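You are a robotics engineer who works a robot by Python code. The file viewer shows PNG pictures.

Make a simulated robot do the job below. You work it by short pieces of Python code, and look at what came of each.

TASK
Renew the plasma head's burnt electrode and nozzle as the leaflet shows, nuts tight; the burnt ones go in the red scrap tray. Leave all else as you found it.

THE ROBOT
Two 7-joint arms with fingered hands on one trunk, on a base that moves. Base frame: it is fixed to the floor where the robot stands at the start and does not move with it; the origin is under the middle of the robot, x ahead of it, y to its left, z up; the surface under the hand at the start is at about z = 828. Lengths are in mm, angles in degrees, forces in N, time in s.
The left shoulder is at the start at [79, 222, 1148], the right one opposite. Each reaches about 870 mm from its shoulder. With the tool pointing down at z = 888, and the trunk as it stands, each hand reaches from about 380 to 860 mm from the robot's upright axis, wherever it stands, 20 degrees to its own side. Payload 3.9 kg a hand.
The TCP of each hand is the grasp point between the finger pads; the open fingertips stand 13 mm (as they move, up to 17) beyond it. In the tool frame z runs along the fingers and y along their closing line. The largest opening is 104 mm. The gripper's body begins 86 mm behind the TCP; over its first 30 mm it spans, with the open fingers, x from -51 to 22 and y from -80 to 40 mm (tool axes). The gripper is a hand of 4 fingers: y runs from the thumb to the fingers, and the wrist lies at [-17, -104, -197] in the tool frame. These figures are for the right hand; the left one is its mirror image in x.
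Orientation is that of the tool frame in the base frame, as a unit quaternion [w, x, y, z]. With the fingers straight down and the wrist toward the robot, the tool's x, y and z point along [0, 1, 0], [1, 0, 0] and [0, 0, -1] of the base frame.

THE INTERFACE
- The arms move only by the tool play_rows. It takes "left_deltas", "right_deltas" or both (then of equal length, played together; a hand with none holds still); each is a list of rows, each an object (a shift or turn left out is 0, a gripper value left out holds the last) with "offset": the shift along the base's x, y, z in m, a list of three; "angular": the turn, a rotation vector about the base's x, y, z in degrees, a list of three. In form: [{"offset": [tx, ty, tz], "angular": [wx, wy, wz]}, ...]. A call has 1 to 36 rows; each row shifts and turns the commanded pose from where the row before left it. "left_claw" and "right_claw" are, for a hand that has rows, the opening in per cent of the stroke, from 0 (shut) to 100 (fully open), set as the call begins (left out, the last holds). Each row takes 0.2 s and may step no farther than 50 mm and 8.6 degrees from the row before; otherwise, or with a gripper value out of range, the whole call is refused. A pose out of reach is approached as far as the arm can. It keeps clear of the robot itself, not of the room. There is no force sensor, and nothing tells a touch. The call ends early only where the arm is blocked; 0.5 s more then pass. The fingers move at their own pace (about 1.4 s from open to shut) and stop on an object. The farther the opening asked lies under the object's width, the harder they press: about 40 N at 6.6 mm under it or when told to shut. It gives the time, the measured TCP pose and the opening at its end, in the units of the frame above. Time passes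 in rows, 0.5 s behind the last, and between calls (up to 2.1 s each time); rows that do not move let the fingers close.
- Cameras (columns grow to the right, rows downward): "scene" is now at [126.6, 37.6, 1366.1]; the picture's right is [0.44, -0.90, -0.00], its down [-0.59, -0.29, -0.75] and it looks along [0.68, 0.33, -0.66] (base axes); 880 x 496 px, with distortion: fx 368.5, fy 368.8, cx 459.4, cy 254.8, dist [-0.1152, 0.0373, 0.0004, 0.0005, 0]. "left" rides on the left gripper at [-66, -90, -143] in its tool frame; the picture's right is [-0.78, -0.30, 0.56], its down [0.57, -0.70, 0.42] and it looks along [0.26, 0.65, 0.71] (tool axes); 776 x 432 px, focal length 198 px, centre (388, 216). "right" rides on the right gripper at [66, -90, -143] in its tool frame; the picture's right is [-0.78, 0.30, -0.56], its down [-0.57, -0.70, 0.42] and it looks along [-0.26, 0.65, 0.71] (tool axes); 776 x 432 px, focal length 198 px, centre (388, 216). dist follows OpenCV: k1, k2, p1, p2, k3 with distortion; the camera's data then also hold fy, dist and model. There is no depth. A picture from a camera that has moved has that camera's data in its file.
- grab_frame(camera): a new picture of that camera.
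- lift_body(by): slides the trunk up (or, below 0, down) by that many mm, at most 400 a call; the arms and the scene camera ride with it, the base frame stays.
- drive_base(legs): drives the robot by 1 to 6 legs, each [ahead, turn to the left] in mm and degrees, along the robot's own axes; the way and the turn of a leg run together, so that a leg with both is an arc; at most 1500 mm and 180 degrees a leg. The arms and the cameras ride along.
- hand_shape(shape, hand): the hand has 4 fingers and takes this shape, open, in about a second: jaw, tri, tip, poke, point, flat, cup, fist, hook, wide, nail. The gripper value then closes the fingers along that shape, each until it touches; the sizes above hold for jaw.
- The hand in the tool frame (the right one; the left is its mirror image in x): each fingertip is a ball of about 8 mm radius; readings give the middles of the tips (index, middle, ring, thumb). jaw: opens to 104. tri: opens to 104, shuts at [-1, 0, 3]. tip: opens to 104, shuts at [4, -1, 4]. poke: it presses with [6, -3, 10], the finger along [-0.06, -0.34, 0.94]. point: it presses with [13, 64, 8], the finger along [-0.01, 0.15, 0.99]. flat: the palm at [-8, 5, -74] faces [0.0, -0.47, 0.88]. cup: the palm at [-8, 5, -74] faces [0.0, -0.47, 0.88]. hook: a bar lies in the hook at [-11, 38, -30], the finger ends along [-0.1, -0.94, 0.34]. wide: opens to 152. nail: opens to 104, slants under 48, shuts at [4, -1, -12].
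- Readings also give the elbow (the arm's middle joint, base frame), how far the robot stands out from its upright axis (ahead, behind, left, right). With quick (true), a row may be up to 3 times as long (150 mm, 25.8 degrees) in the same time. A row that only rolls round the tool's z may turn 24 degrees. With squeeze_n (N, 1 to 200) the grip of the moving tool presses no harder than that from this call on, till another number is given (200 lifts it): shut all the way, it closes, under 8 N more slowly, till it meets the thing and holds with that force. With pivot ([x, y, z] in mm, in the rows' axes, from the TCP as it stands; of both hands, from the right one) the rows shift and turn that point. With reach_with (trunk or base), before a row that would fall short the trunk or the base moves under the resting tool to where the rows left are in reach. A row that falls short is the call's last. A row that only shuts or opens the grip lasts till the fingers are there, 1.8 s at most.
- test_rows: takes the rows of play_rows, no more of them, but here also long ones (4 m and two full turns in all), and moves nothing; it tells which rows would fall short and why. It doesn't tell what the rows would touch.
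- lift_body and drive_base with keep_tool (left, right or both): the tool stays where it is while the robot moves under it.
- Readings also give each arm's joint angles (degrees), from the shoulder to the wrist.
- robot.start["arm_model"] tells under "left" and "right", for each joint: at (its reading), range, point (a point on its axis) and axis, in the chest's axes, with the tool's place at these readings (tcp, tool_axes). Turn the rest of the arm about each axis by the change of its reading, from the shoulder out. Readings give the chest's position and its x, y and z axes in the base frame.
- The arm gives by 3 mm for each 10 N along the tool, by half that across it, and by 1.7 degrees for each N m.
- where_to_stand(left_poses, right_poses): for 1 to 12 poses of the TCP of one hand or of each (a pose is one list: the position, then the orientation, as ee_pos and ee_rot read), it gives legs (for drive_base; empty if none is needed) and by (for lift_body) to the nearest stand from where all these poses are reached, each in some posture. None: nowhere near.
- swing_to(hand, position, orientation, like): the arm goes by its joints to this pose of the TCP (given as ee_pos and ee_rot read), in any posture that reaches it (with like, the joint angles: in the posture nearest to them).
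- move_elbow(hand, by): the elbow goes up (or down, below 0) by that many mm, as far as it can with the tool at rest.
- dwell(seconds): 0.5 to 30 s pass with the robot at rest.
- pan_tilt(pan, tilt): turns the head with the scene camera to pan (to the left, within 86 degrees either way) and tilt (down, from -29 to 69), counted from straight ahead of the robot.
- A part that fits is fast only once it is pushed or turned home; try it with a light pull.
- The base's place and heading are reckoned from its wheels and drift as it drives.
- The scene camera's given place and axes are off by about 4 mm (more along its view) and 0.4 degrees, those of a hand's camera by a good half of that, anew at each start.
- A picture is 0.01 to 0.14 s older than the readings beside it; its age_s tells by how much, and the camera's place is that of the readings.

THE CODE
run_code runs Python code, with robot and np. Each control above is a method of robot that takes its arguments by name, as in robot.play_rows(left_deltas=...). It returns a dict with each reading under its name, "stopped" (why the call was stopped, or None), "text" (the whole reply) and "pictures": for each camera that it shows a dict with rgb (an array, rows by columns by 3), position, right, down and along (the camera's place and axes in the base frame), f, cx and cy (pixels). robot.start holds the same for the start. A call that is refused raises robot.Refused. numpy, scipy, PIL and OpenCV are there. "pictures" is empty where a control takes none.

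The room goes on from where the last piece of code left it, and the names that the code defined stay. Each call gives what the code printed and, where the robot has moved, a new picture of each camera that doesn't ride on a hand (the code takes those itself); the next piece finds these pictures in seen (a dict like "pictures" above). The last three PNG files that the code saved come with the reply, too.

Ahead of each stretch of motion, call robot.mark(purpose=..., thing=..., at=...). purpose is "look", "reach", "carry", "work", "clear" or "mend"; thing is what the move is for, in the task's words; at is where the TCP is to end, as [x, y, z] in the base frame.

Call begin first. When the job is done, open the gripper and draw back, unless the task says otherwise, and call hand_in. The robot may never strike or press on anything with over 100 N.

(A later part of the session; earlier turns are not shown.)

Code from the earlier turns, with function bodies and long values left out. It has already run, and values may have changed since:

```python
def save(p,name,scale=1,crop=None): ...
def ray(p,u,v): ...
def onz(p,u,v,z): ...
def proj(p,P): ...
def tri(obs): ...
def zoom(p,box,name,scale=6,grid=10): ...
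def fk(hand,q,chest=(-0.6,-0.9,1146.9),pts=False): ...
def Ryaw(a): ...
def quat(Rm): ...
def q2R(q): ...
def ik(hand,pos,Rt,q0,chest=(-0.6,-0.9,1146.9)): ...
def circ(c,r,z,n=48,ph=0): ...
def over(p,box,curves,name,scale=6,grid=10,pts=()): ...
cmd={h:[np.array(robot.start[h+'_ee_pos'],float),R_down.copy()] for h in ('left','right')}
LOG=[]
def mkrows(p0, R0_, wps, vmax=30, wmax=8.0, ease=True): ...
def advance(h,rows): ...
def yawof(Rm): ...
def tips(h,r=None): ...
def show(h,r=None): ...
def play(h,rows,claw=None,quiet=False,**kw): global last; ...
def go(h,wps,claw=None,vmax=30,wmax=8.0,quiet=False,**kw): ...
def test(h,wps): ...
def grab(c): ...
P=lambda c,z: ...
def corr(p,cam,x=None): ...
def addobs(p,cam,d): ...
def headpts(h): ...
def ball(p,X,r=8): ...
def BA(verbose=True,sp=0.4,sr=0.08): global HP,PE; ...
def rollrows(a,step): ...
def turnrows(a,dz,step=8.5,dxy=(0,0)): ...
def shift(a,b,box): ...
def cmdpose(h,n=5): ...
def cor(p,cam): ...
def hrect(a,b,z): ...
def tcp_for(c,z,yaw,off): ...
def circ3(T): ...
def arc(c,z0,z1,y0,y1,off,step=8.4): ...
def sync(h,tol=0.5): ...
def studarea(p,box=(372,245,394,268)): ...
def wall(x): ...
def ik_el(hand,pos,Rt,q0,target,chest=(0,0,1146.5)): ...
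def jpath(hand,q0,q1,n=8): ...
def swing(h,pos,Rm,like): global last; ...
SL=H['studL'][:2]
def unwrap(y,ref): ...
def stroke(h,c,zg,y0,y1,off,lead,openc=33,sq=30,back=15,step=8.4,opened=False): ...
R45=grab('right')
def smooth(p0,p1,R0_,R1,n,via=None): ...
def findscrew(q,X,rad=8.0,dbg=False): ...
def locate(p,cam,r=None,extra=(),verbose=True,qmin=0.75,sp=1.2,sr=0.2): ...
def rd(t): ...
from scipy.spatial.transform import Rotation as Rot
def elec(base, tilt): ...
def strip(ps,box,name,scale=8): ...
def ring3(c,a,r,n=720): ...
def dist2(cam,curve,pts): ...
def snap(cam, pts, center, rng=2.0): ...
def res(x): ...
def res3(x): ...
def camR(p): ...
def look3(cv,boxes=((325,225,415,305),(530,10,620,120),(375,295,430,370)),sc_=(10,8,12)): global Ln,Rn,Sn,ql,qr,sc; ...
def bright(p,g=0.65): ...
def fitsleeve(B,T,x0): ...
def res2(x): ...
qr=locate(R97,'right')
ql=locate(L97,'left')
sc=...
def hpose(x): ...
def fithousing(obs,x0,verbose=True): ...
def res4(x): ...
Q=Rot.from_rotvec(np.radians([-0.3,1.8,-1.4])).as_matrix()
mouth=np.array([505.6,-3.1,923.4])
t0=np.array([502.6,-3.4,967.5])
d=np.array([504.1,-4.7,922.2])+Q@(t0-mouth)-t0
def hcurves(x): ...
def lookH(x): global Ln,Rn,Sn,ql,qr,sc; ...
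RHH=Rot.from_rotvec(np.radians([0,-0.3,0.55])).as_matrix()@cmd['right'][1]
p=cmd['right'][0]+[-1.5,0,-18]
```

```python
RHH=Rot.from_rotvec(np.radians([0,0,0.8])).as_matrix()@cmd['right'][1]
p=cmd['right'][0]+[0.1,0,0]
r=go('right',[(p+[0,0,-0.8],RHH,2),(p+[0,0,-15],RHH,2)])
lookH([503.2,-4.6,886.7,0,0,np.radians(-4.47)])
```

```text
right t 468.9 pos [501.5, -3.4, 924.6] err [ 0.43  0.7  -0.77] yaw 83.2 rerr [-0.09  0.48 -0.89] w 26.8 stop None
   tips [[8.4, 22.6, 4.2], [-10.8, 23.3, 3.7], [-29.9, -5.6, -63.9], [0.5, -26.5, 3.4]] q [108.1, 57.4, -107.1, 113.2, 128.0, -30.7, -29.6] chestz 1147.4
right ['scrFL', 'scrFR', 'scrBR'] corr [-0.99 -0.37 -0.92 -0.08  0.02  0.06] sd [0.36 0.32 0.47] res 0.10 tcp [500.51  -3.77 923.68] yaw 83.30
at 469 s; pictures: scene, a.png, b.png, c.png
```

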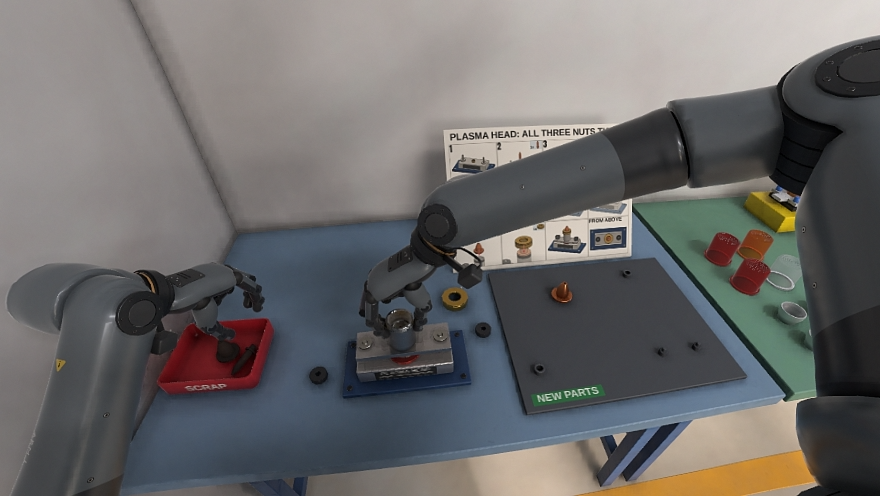

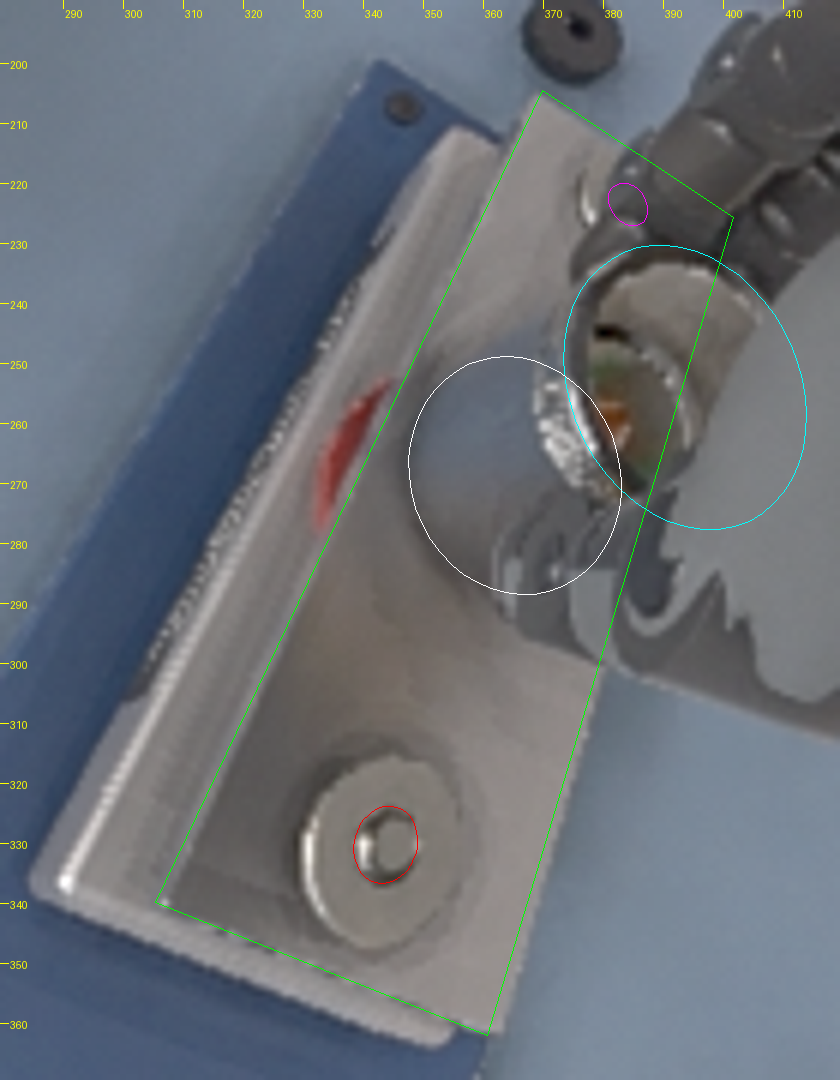

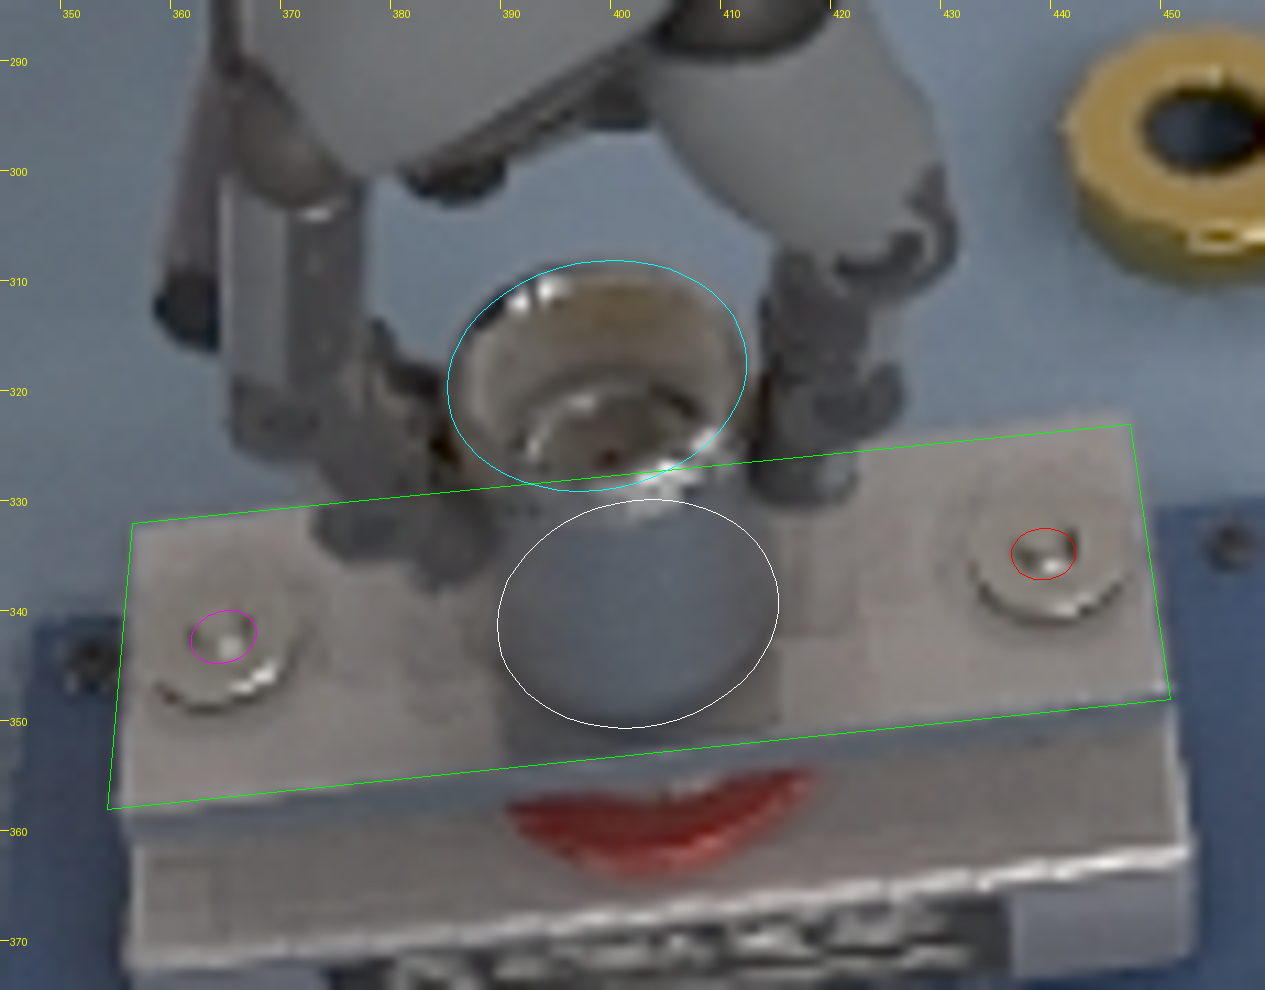

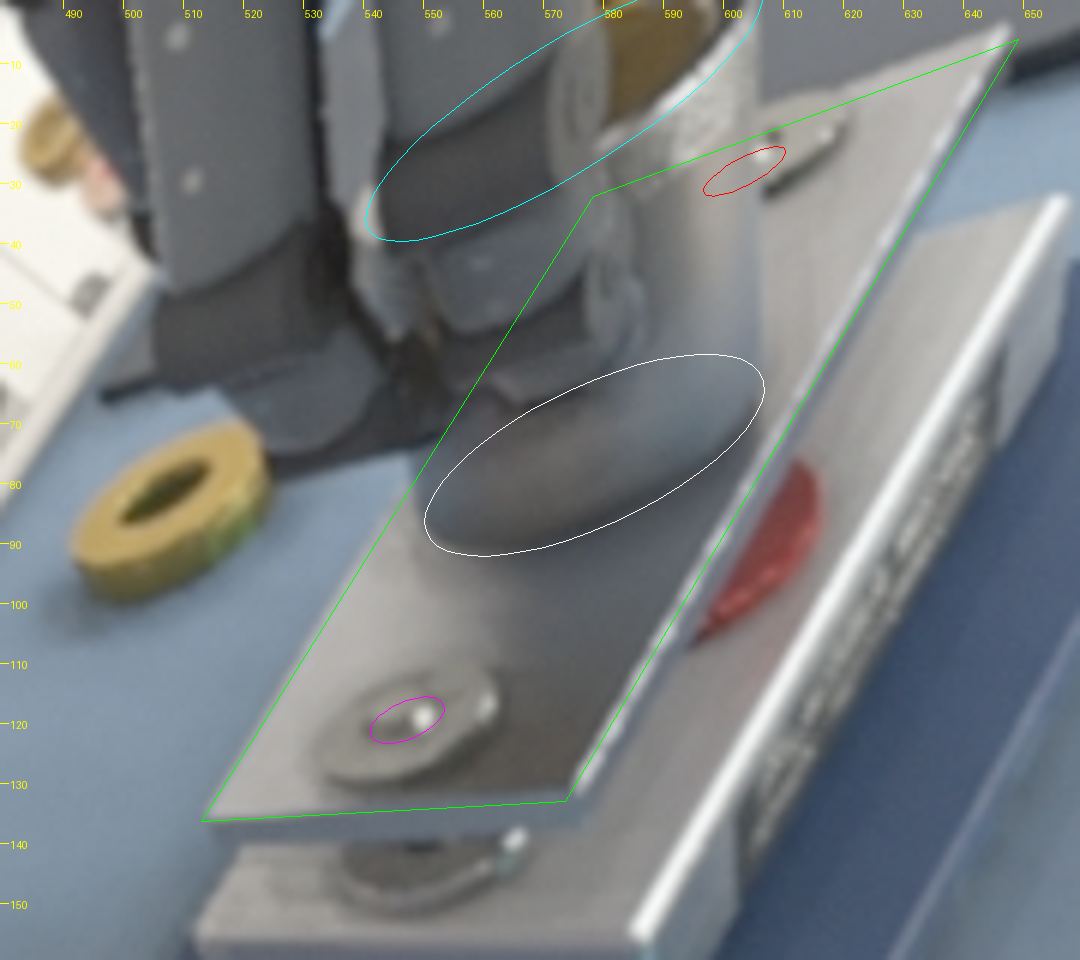

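```python
p=cmd['right'][0].copy()
robot.mark(purpose='work',thing='housing',at=[float(p[0]),float(p[1]),909.])
r=go('right',[(p+[0,0,-12],RHH,3),(p+[0,0,-17.5],RHH,2)])
lookH([503.2,-4.6,872.5,0,0,np.radians(-4.47)])
strip([bright(R45),bright(Rn)],(290,190,420,370),'a.png',5)
```

```text
right t 470.5 pos [500.7, -3.2, 909.8] err [-0.37  0.9   1.93] yaw 83.2 rerr [ 0.01  0.25 -0.89] w 26.7 stop None
   tips [[8.4, 22.6, 4.2], [-10.8, 23.3, 3.7], [-29.9, -5.6, -63.9], [0.5, -26.5, 3.4]] q [106.5, 56.4, -107.8, 112.9, 126.5, -28.9, -29.6] chestz 1146.6
right ['scrFL', 'scrFR', 'scrBR'] corr [-0.64  0.78 -0.13 -0.06 -0.02  0.05] sd [0.32 0.28 0.44] res 0.13 tcp [500.06  -2.42 909.67] yaw 83.29
at 471 s; pictures: scene, b.png, c.png, a.png
```

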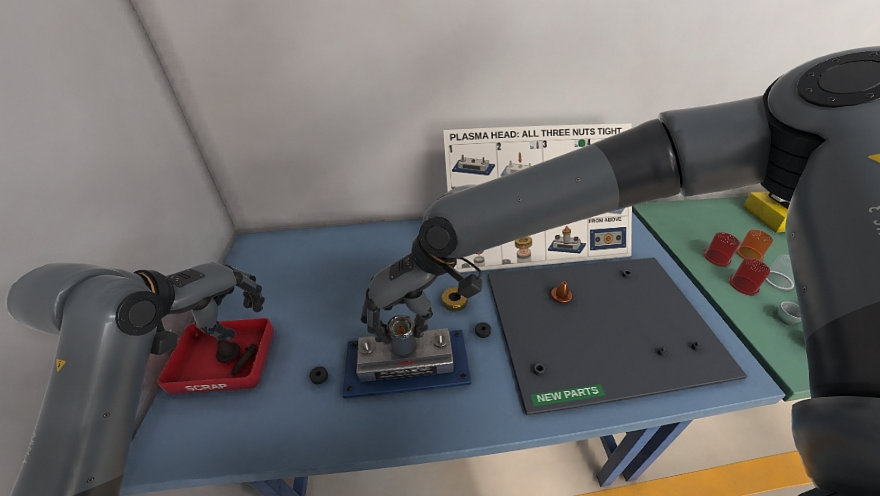

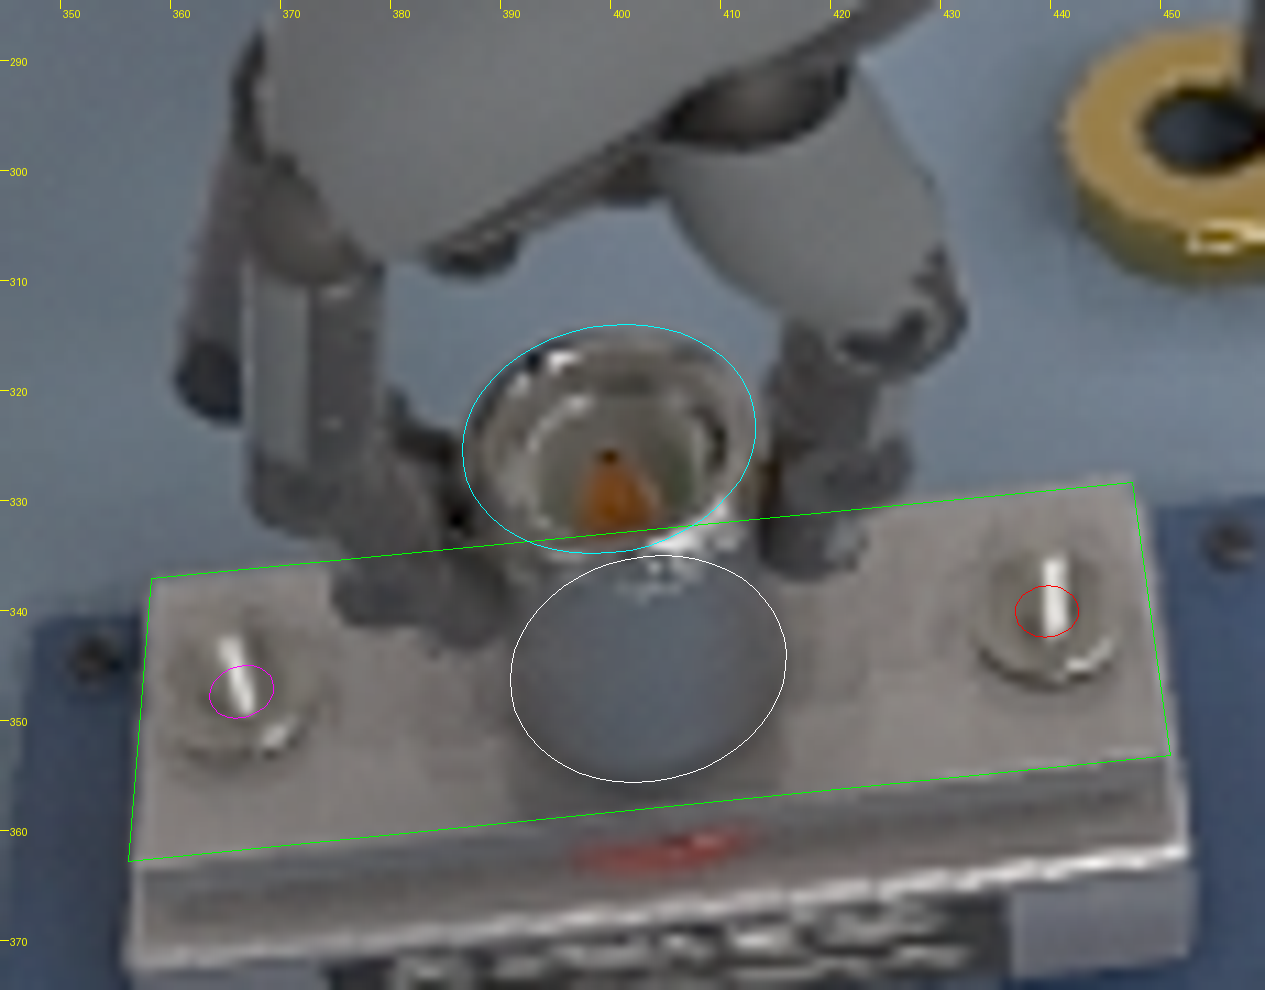

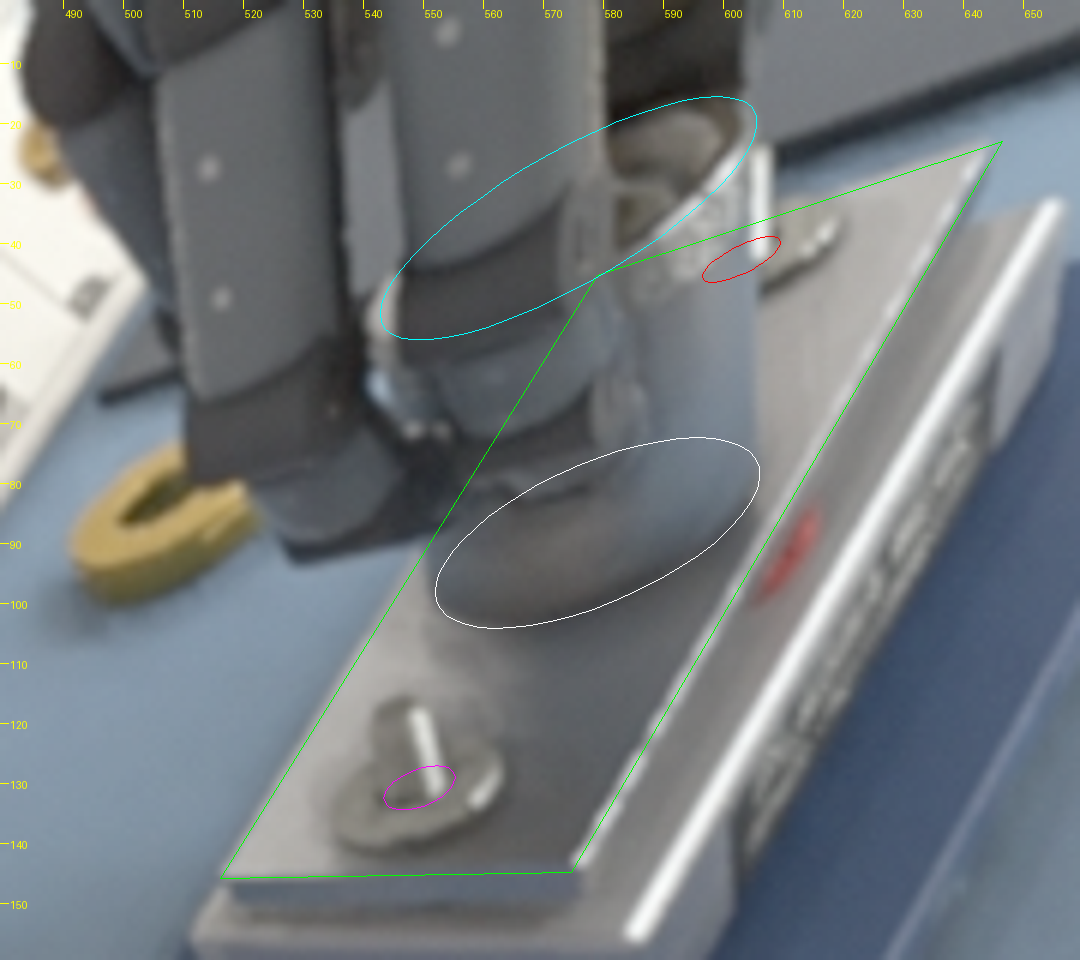

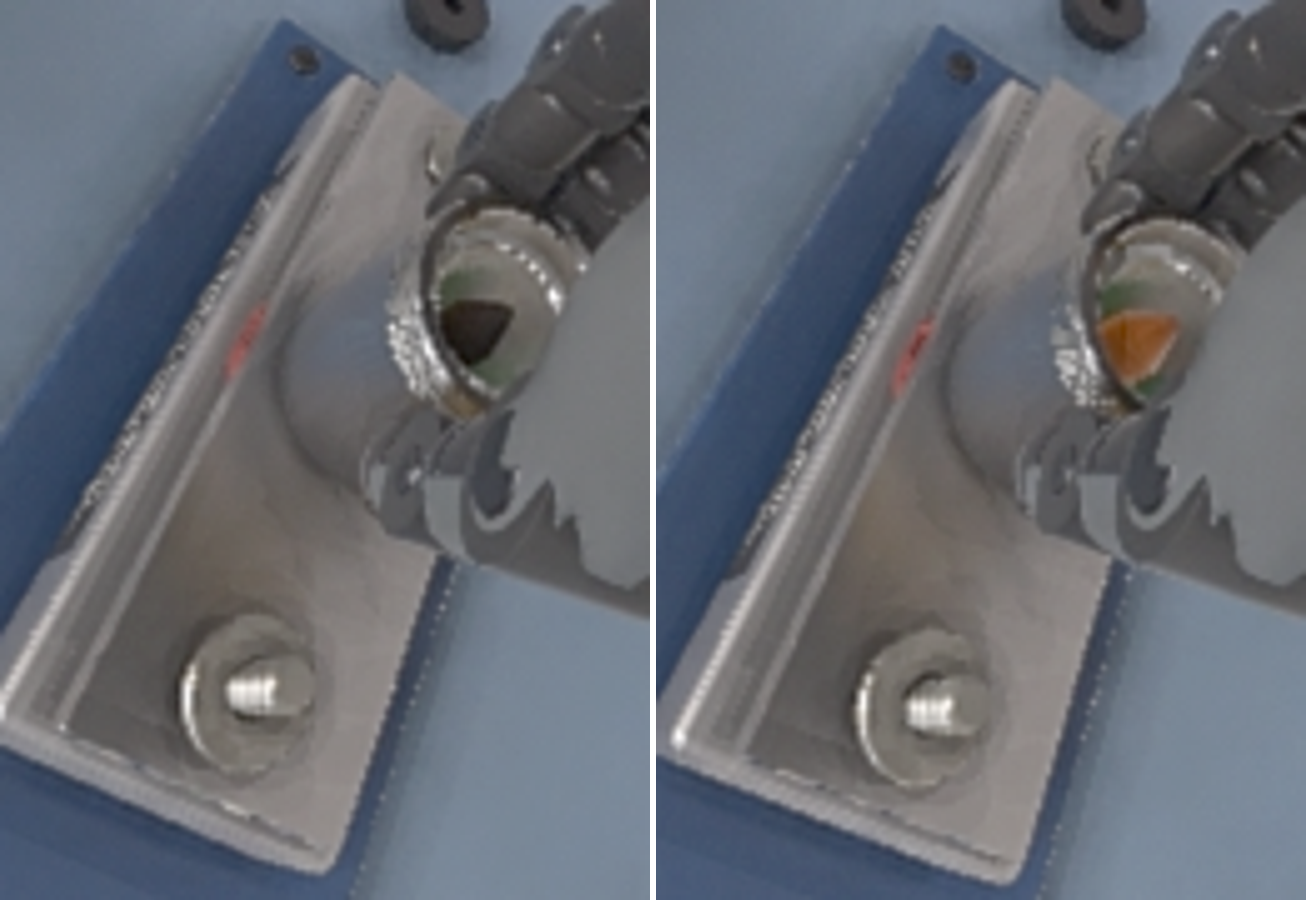

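```python
R99=Rn
p=cmd['right'][0].copy()
robot.mark(purpose='clear',thing='housing',at=[float(p[0]),float(p[1]),945.])
r=go('right',[(p+[0,0,1.5],RHH,2),(p+[0,0,1.8],RHH,2)],claw=53,quiet=True)
r=go('right',[(p+[0.5,0,18],RHH,10),(np.array([503,2,945.]),Ryaw(88),16)],quiet=True)
robot.mark(purpose='reach',thing='left thumb nut',at=[505.,145.,833.])
r=go('right',[(np.array([504,85,935.]),Ryaw(122),28),(np.array([505,138,890.]),Ryaw(143),24),(np.array([505,145,852.]),Ryaw(145),14)],claw=37)
R100=grab('right'); S100=grab('scene'); L100=grab('left')
qr=locate(R100,'right'); sc=locate(S100,'scene'); ql=locate(L100,'left')
NL=np.array([505,145.])+(Ryaw(145)@np.array([0.9,1.2,0]))[:2]
cv=[circ(NL,14.5,832.3),circ(NL,4,832.3),circ(NL,14.5,822.3)]
over(bright(qr),(330,215,420,300),cv,'a.png',scale=10)
save(R100,'b.png',scale=2)
save(L100,'c.png',scale=2)
```

```text
right t 475.3 pos [506.4, 146.7, 851.5] err [ 1.4  1.7 -0.5] yaw 144.1 rerr [-0.21  0.15 -0.9 ] w 39.3 stop None
   tips [[9.0, 27.3, 3.7], [-11.2, 26.8, 3.6], [-29.7, -7.3, -53.9], [0.1, -28.1, 1.8]] q [89.3, 9.1, -83.7, 53.7, 131.6, -77.8, -90.6] chestz 1144.8
right ['scrFL', 'scrBL'] corr [-0.4  -1.24 -0.52  0.    0.01 -0.04] sd [0.19 0.19 0.52] res 0.04 tcp [506.   145.46 850.98] yaw 144.07
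scene ['scrFL', 'scrFR', 'scrBR'] corr [ 0.2   0.15 -0.1  -0.03 -0.02  0.14] sd [1.01 1.06 1.  ] res 0.13 tcp None yaw 0.00
left ['scrFL'] corr [-0.53 -0.62  0.31 -0.05  0.04 -0.01] sd [0.57 0.83 1.05] res 0.02 tcp [559.27 243.88 935.31] yaw -33.49
at 475 s; pictures: scene, a.png, b.png, c.png
```

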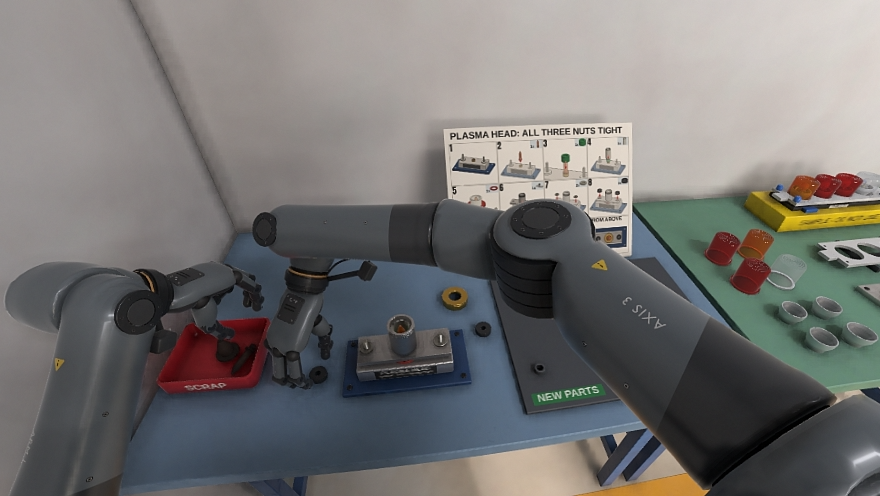

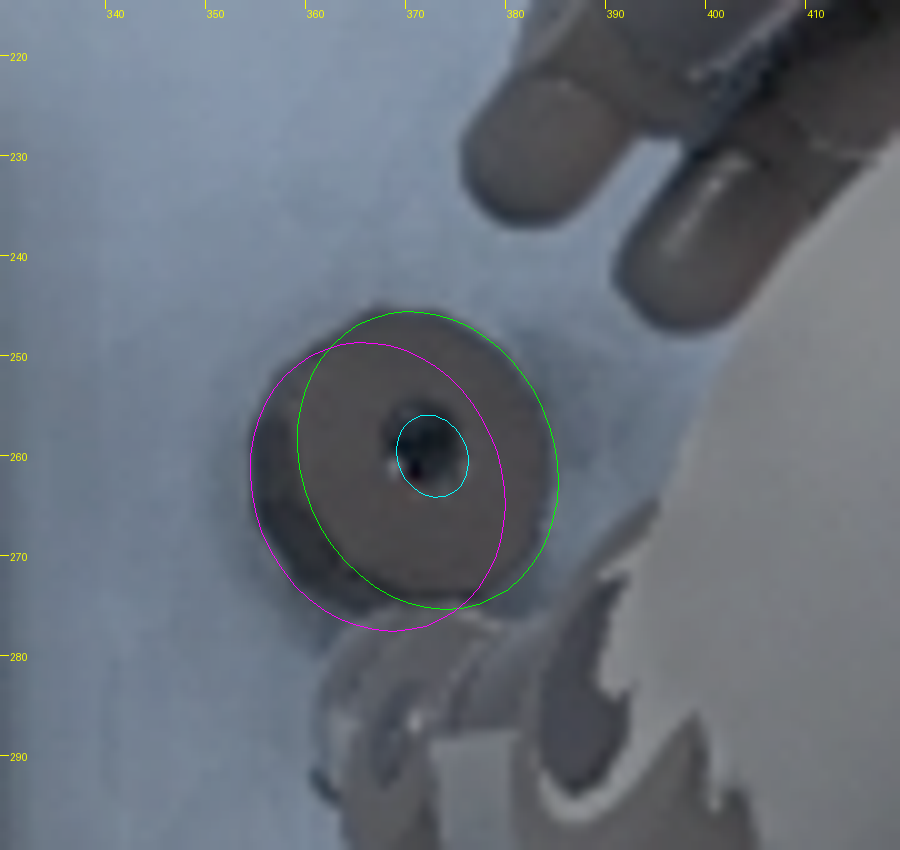

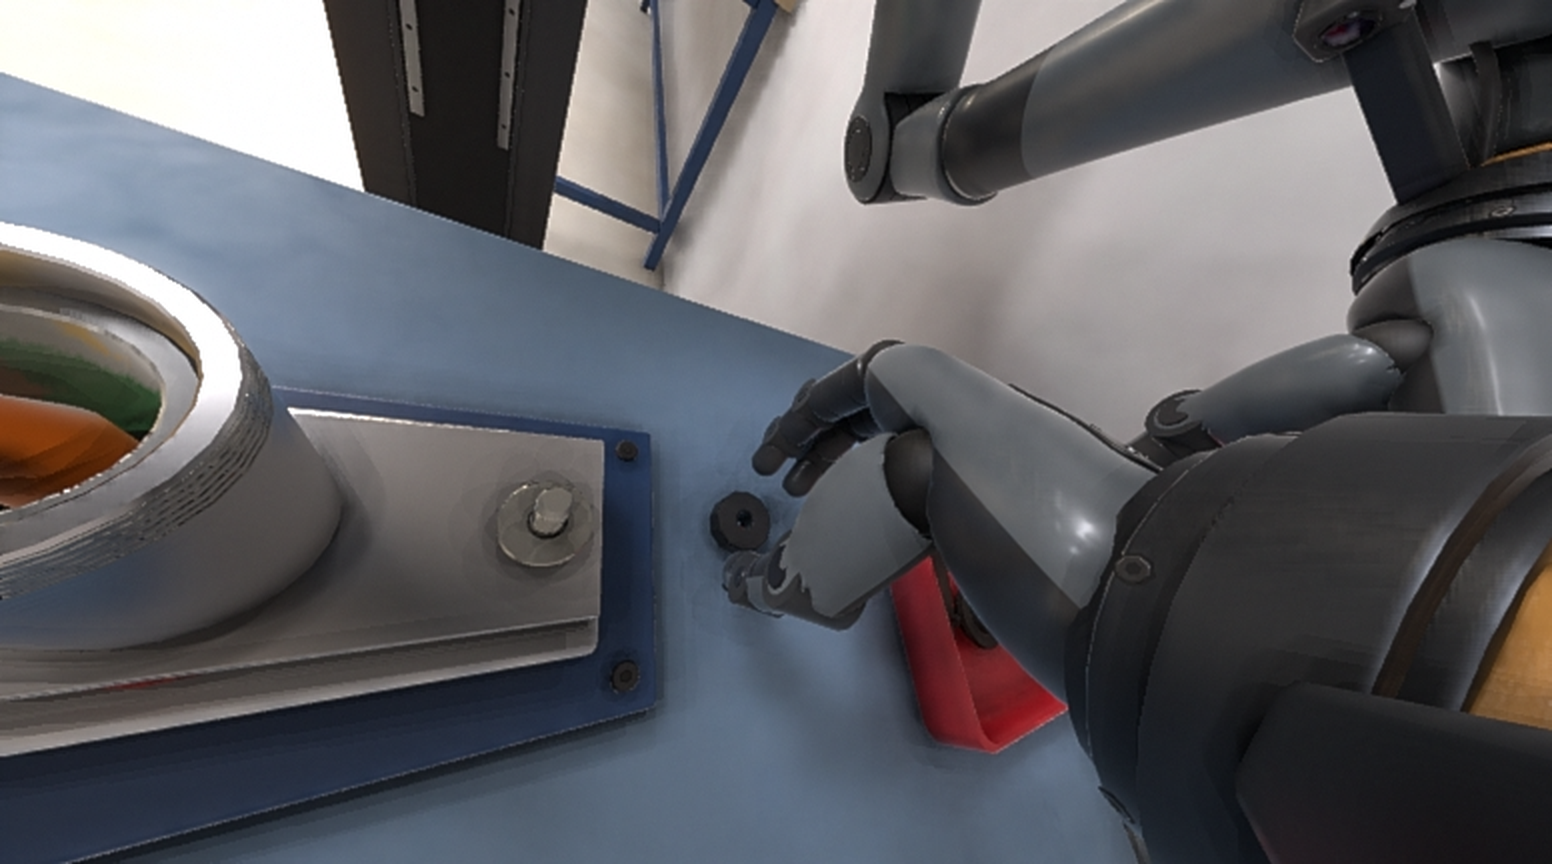

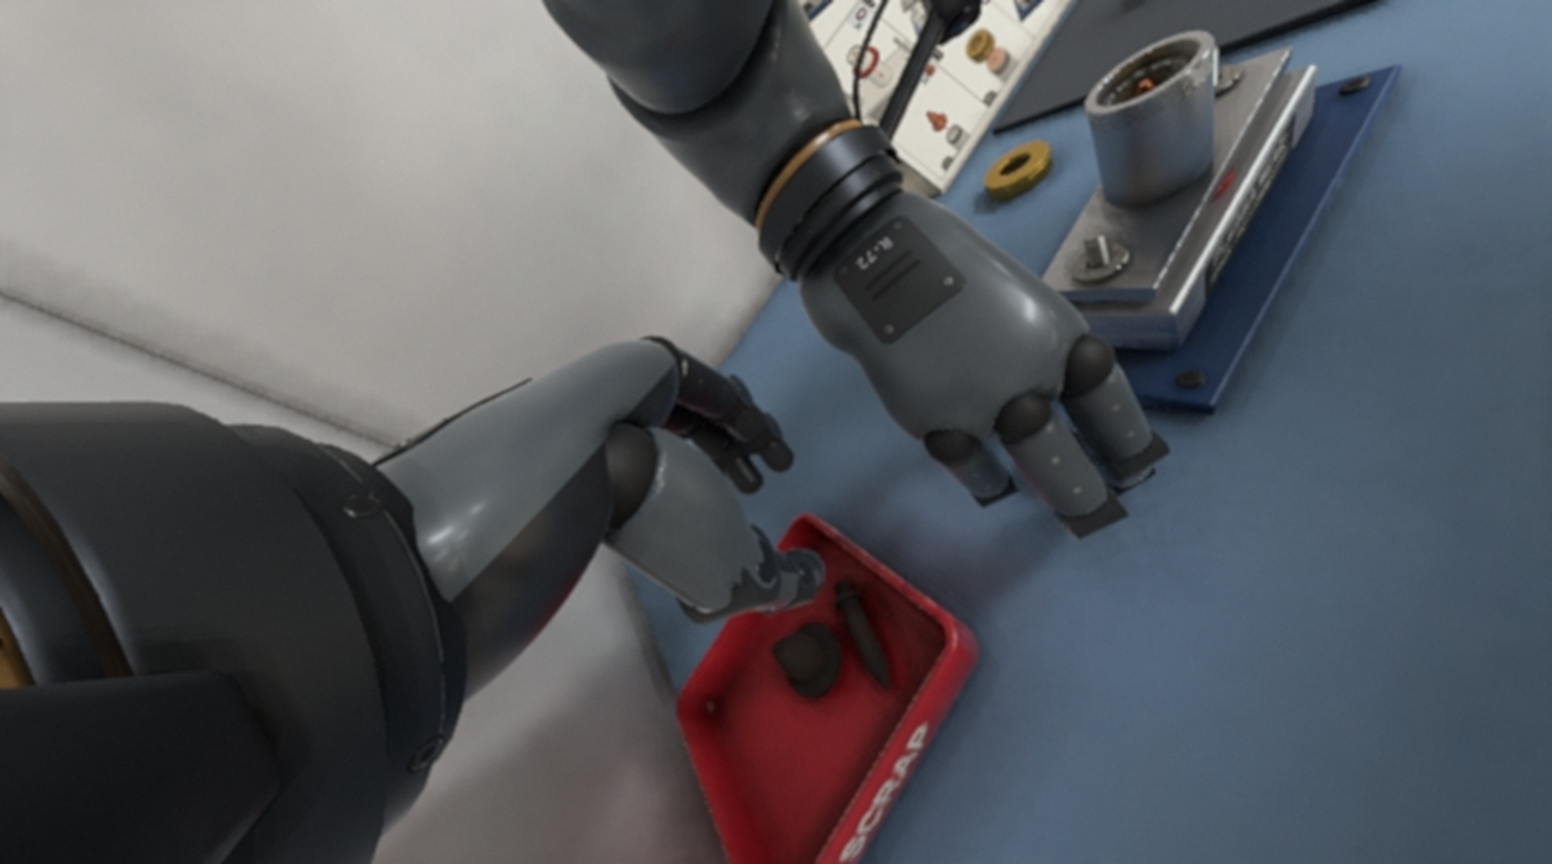

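```python
g=onz(qr,371.7,259,832.3); print(g, qr['R'].T@(g-qr['tcp']))
tg=np.array([504.0,144.3,832.8]); R145=Ryaw(145)
robot.mark(purpose='reach',thing='left thumb nut',at=[float(x) for x in tg])
r=go('right',[(tg+[0,0,4],R145,8),(tg,R145,4)])
r=play('right',[{},{}],claw=0,squeeze_n=20)
R101=grab('right'); qr=locate(R101,'right')
over(bright(qr),(340,215,420,295),[circ(g[:2],14.5,832.3),circ(g[:2],4,832.3),circ(g[:2],14.5,822.3)],'a.png',scale=11)
print(len(LOG), LOG[0].keys())
```

```text
[502.37 143.97 832.3 ] [ 3.25  2.06 18.7 ]
right t 476.1 pos [504.5, 144.4, 833.5] err [0.5 0.1 0.7] yaw 144.1 rerr [-0.16  0.3  -0.9 ] w 39.4 stop None
   tips [[9.0, 27.3, 3.7], [-11.2, 26.8, 3.6], [-29.7, -7.3, -53.9], [0.1, -28.1, 1.8]] q [87.4, 7.8, -83.9, 52.0, 130.3, -77.4, -91.8] chestz 1144.8
right t 477.0 pos [504.2, 144.7, 833.9] err [0.2 0.4 1.1] yaw 144.1 rerr [-0.21  0.15 -0.9 ] w 23.4 stop None
   tips [[8.5, 18.4, 3.7], [-11.6, 15.8, 3.7], [-29.7, -7.3, -53.9], [-0.2, -21.6, 3.5]] q [87.5, 7.9, -83.9, 52.1, 130.3, -77.4, -91.7] chestz 1144.8
right ['scrBL'] corr [-0.65 -0.1  -0.1   0.    0.   -0.02] sd [0.27 0.42 1.14] res 0.02 tcp [503.55 144.6  833.8 ] yaw 144.08
220 dict_keys(['stopped', 'text', 't', 'left_ee_pos', 'left_ee_rot', 'left_grip_width', 'left_shape', 'left_fingertips', 'left_joint angles', 'left_elbow', 'right_ee_pos', 'right_ee_rot', 'right_grip_width', 'right_shape', 'right_fingertips', 'right_joint angles', 'right_elbow', "right joints allow a turn about the tool's z of", 'trunk travel left (down, up)', 'robot x, y, heading', 'stands out', 'chest position', 'chest axes', 'head pan, tilt'])
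at 477 s; pictures: scene, a.png
```

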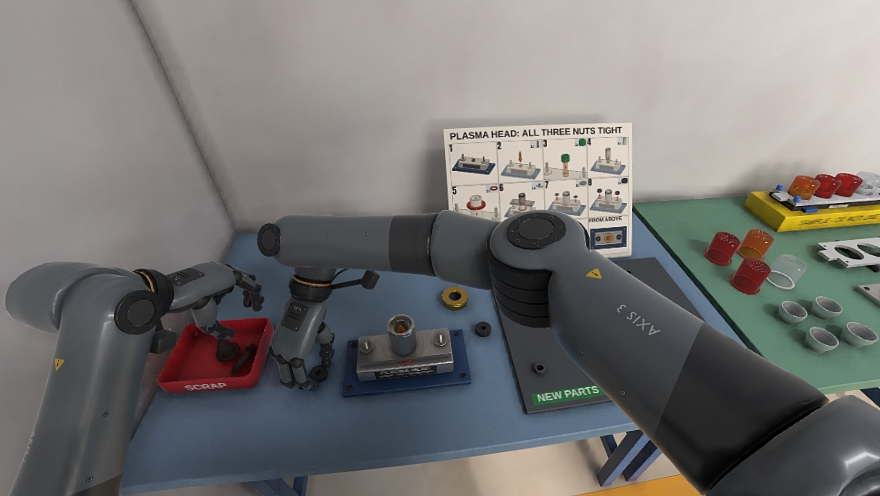

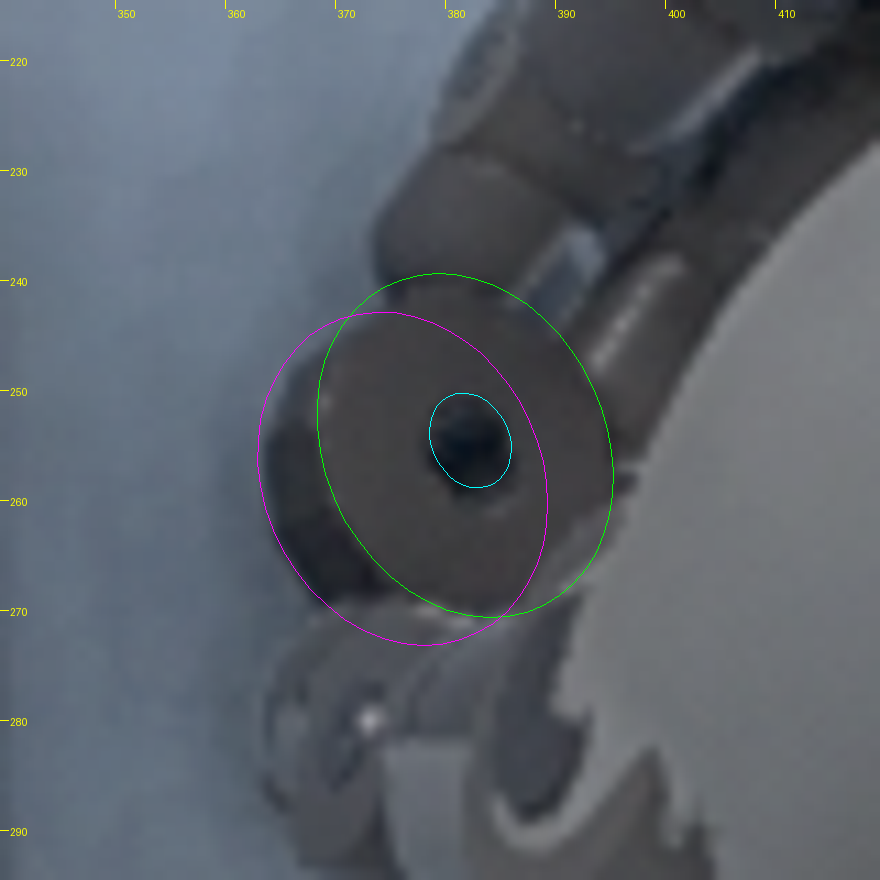

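```python
for i,l in enumerate(LOG):
    p_=np.array(l['right_ee_pos'])
    if abs(p_[0]-508)<8 and abs(p_[1]-55)<8 and p_[2]<930:
        Rm=Rot.from_quat(np.roll(l['right_ee_rot'],-1)).as_matrix()
        o=Rm.T@(P(SL,p_[2])-p_)
        print(i,l['t'],p_,'yaw %.1f'%(np.degrees(np.arctan2(Rm[1,1],Rm[0,1]))%360),'off',o[:2],'w',l['right_grip_width'],[l['right_fingertips'][k] for k in (0,1,3)])
import dis
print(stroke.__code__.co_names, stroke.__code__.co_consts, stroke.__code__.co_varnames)
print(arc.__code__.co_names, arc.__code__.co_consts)
```

```text
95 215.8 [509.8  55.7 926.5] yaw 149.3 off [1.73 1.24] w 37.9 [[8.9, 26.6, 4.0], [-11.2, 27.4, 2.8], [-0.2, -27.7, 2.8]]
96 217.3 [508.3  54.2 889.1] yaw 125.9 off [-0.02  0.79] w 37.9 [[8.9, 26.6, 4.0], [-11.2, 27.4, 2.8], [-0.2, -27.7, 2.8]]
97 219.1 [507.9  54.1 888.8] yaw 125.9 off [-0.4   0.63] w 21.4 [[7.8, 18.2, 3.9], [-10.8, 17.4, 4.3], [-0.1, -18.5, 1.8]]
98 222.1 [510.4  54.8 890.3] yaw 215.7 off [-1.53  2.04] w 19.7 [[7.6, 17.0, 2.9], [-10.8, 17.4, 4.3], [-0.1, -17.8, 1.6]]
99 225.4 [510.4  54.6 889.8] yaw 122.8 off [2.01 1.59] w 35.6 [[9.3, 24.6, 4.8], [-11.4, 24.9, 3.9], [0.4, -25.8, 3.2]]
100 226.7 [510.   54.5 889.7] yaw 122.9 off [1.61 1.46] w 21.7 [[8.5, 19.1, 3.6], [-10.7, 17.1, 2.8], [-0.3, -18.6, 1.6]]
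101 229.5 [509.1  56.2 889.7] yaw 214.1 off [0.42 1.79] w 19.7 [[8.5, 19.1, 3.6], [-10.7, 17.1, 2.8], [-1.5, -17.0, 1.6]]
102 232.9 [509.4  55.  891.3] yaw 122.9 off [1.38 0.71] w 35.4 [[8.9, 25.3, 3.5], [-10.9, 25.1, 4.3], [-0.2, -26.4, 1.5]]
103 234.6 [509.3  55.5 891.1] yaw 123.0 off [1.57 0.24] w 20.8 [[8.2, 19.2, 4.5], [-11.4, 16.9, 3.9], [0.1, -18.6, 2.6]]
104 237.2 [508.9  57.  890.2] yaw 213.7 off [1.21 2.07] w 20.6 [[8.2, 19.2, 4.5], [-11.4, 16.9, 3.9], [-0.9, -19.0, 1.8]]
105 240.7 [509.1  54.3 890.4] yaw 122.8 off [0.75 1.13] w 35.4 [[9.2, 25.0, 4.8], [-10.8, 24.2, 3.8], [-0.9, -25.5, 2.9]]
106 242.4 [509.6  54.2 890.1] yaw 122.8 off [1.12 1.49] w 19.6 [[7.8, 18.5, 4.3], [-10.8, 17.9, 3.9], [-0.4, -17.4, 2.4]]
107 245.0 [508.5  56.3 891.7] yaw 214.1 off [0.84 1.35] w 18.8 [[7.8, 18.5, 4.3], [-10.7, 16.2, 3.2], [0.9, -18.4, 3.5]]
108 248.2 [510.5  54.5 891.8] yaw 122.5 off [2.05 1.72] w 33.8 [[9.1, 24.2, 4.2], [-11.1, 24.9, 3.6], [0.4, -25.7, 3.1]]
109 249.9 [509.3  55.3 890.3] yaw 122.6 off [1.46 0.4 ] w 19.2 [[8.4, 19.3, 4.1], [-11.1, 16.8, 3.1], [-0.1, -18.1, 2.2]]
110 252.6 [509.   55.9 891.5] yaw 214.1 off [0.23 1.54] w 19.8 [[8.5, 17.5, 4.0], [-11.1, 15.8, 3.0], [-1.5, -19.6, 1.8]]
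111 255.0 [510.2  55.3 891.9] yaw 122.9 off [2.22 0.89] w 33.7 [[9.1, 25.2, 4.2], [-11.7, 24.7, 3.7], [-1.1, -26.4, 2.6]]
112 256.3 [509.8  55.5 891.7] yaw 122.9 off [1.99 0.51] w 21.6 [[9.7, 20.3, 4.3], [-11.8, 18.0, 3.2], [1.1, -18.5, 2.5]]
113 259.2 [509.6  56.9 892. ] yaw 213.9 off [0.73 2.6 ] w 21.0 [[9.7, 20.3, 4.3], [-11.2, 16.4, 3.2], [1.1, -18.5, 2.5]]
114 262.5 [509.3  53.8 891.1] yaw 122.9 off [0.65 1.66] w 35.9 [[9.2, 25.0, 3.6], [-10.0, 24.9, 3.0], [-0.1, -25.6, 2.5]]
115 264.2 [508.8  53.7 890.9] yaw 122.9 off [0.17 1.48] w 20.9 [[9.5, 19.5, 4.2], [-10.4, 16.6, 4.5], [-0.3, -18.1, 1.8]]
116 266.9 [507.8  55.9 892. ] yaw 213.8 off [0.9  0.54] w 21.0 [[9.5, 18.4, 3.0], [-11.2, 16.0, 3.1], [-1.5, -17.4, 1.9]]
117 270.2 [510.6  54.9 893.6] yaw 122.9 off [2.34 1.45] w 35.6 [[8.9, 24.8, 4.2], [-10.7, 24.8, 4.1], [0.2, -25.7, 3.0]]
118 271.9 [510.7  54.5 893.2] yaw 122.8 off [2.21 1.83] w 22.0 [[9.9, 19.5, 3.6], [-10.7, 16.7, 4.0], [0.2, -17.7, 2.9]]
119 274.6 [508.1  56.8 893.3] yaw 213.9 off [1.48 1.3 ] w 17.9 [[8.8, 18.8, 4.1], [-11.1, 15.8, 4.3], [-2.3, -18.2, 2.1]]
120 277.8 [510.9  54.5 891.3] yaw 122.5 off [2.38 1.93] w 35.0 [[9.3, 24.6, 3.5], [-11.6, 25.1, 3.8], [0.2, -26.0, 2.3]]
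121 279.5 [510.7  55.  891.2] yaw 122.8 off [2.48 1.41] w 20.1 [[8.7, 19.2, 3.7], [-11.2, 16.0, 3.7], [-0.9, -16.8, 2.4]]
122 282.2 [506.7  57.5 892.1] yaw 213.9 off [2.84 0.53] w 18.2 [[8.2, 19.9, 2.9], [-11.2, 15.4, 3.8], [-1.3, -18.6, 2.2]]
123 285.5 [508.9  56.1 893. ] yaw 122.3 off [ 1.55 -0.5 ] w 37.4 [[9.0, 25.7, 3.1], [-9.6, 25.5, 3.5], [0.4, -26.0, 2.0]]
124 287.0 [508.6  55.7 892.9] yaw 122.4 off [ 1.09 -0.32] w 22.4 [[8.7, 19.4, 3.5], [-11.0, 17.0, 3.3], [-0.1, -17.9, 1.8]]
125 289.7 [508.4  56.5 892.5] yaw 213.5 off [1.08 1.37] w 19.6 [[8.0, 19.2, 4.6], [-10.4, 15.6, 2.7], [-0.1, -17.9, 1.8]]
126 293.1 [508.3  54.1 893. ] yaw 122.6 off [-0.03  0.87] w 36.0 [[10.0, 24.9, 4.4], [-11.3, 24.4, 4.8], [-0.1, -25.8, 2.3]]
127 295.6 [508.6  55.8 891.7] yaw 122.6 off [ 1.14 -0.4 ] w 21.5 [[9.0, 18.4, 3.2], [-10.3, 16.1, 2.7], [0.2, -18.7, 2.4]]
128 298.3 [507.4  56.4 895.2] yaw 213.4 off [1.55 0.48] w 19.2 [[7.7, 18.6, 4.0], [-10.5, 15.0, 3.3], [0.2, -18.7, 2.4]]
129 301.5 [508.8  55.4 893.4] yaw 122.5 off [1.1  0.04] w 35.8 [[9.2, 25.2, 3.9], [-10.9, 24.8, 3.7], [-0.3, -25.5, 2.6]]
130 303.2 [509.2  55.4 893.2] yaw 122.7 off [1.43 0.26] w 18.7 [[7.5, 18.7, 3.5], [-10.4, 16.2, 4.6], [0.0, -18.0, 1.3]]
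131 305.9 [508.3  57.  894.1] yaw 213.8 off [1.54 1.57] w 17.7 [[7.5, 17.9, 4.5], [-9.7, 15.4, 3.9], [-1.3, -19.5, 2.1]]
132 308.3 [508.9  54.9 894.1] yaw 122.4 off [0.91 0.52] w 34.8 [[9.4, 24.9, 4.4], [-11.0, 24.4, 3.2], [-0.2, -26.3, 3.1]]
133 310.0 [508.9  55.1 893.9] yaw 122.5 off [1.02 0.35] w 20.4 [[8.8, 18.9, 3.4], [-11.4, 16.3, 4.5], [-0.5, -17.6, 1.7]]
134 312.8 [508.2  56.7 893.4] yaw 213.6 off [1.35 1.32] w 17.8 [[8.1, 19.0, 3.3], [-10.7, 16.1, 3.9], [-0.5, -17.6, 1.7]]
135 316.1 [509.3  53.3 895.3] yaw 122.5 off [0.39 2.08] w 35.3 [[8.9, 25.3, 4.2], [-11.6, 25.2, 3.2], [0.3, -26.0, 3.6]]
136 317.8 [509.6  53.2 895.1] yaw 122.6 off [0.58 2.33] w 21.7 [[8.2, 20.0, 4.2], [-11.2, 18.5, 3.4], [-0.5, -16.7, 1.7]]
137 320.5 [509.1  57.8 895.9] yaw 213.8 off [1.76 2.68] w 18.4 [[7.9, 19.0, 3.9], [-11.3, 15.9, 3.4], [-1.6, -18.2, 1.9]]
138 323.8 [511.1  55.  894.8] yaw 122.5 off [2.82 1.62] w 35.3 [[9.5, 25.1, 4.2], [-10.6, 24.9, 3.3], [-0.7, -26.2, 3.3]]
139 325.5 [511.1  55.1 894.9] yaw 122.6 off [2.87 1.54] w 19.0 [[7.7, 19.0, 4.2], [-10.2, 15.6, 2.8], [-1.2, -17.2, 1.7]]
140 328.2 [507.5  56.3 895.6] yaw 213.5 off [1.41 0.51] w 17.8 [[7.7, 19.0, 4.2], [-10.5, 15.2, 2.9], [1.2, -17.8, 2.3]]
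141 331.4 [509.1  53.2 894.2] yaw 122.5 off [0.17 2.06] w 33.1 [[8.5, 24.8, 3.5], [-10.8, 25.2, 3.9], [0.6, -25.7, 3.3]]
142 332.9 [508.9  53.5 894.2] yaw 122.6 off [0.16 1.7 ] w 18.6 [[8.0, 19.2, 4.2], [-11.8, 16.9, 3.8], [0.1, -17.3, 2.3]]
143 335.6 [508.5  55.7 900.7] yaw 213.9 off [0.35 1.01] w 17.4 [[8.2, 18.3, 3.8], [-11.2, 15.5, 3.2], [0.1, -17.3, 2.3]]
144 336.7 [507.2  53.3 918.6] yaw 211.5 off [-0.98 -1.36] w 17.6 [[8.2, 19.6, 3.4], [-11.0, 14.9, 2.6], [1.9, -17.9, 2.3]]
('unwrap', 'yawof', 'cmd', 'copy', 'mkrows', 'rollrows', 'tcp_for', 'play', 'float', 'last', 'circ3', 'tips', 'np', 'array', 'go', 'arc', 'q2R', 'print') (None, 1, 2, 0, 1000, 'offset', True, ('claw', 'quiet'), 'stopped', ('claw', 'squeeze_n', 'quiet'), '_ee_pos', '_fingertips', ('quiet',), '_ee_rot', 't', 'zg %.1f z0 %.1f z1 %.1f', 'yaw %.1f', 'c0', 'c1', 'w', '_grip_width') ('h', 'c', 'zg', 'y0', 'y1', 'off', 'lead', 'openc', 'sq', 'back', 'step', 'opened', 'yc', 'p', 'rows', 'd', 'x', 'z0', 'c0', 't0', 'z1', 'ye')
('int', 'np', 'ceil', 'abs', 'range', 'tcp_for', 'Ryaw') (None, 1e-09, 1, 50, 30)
at 477 s; pictures: none, as the robot has not moved
```

```python
r=play('right',[{}],claw=0,squeeze_n=25)
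tg=tcp_for(SL,908,212,np.array([0.6,0.8]))
robot.mark(purpose='carry',thing='left thumb nut',at=[float(tg[0]),float(tg[1]),895.5])
p=cmd['right'][0].copy()
wps=[(p+[0,0,14],R145,7),(np.array([505,140,895.]),Ryaw(155),22),(np.array([507,100,920.]),Ryaw(185),22),(tg+[0,6,8],Ryaw(208),18),(tg,Ryaw(212),6)]
print(test('right',wps)['text'] if False else '')
r=go('right',wps)
def lookN(c,ztop,boxes):
    global qr,ql,sc,Rn,Sn,Ln
    Rn=grab('right'); Sn=grab('scene'); Ln=grab('left')
    qr=locate(Rn,'right'); ql=locate(Ln,'left',verbose=False); sc=locate(Sn,'scene',verbose=False)
    cv=[circ(c,14.5,ztop),circ(c,4,ztop),circ(c,14.5,ztop-10),circ(c,4,892.8),circ(c,12,876)]
    over(bright(qr),boxes[0],cv,'a.png',scale=11); over(bright(sc),boxes[1],cv,'b.png',scale=14); over(bright(ql),boxes[2],cv,'c.png',scale=10)
BXL=((340,215,420,295),(340,310,395,365),(505,70,590,155))
lookN(SL,906.8,BXL)
```

```text
right t 477.7 pos [504.7, 144.4, 833.6] err [0.7 0.1 0.8] yaw 144.0 rerr [-0.21  0.15 -1.  ] w 19.4 stop None
   tips [[7.4, 16.7, 3.9], [-11.2, 13.3, 3.4], [-30.1, -6.9, -58.3], [-1.0, -20.5, 1.7]] q [87.5, 7.9, -83.9, 52.0, 130.3, -77.4, -91.8] chestz 1144.8

right t 481.0 pos [509.6, 55.7, 908.8] err [ 1.39 -0.08  0.8 ] yaw -148.6 rerr [-0.37 -0.19 -0.57] w 17.5 stop None
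   tips [[7.4, 16.7, 3.9], [-11.2, 13.3, 3.4], [-30.1, -4.7, -64.5], [-0.2, -19.6, 2.3]] q [95.1, 9.5, -84.3, 57.8, 119.7, -111.9, -143.0] chestz 1146.0
right ['scrBL', 'scrBR'] corr [-0.32 -0.07 -0.57  0.04  0.02  0.01] sd [0.34 0.34 0.57] res 0.05 tcp [509.28  55.63 908.23] yaw -148.56
at 481 s; pictures: scene, a.png, b.png, c.png
```

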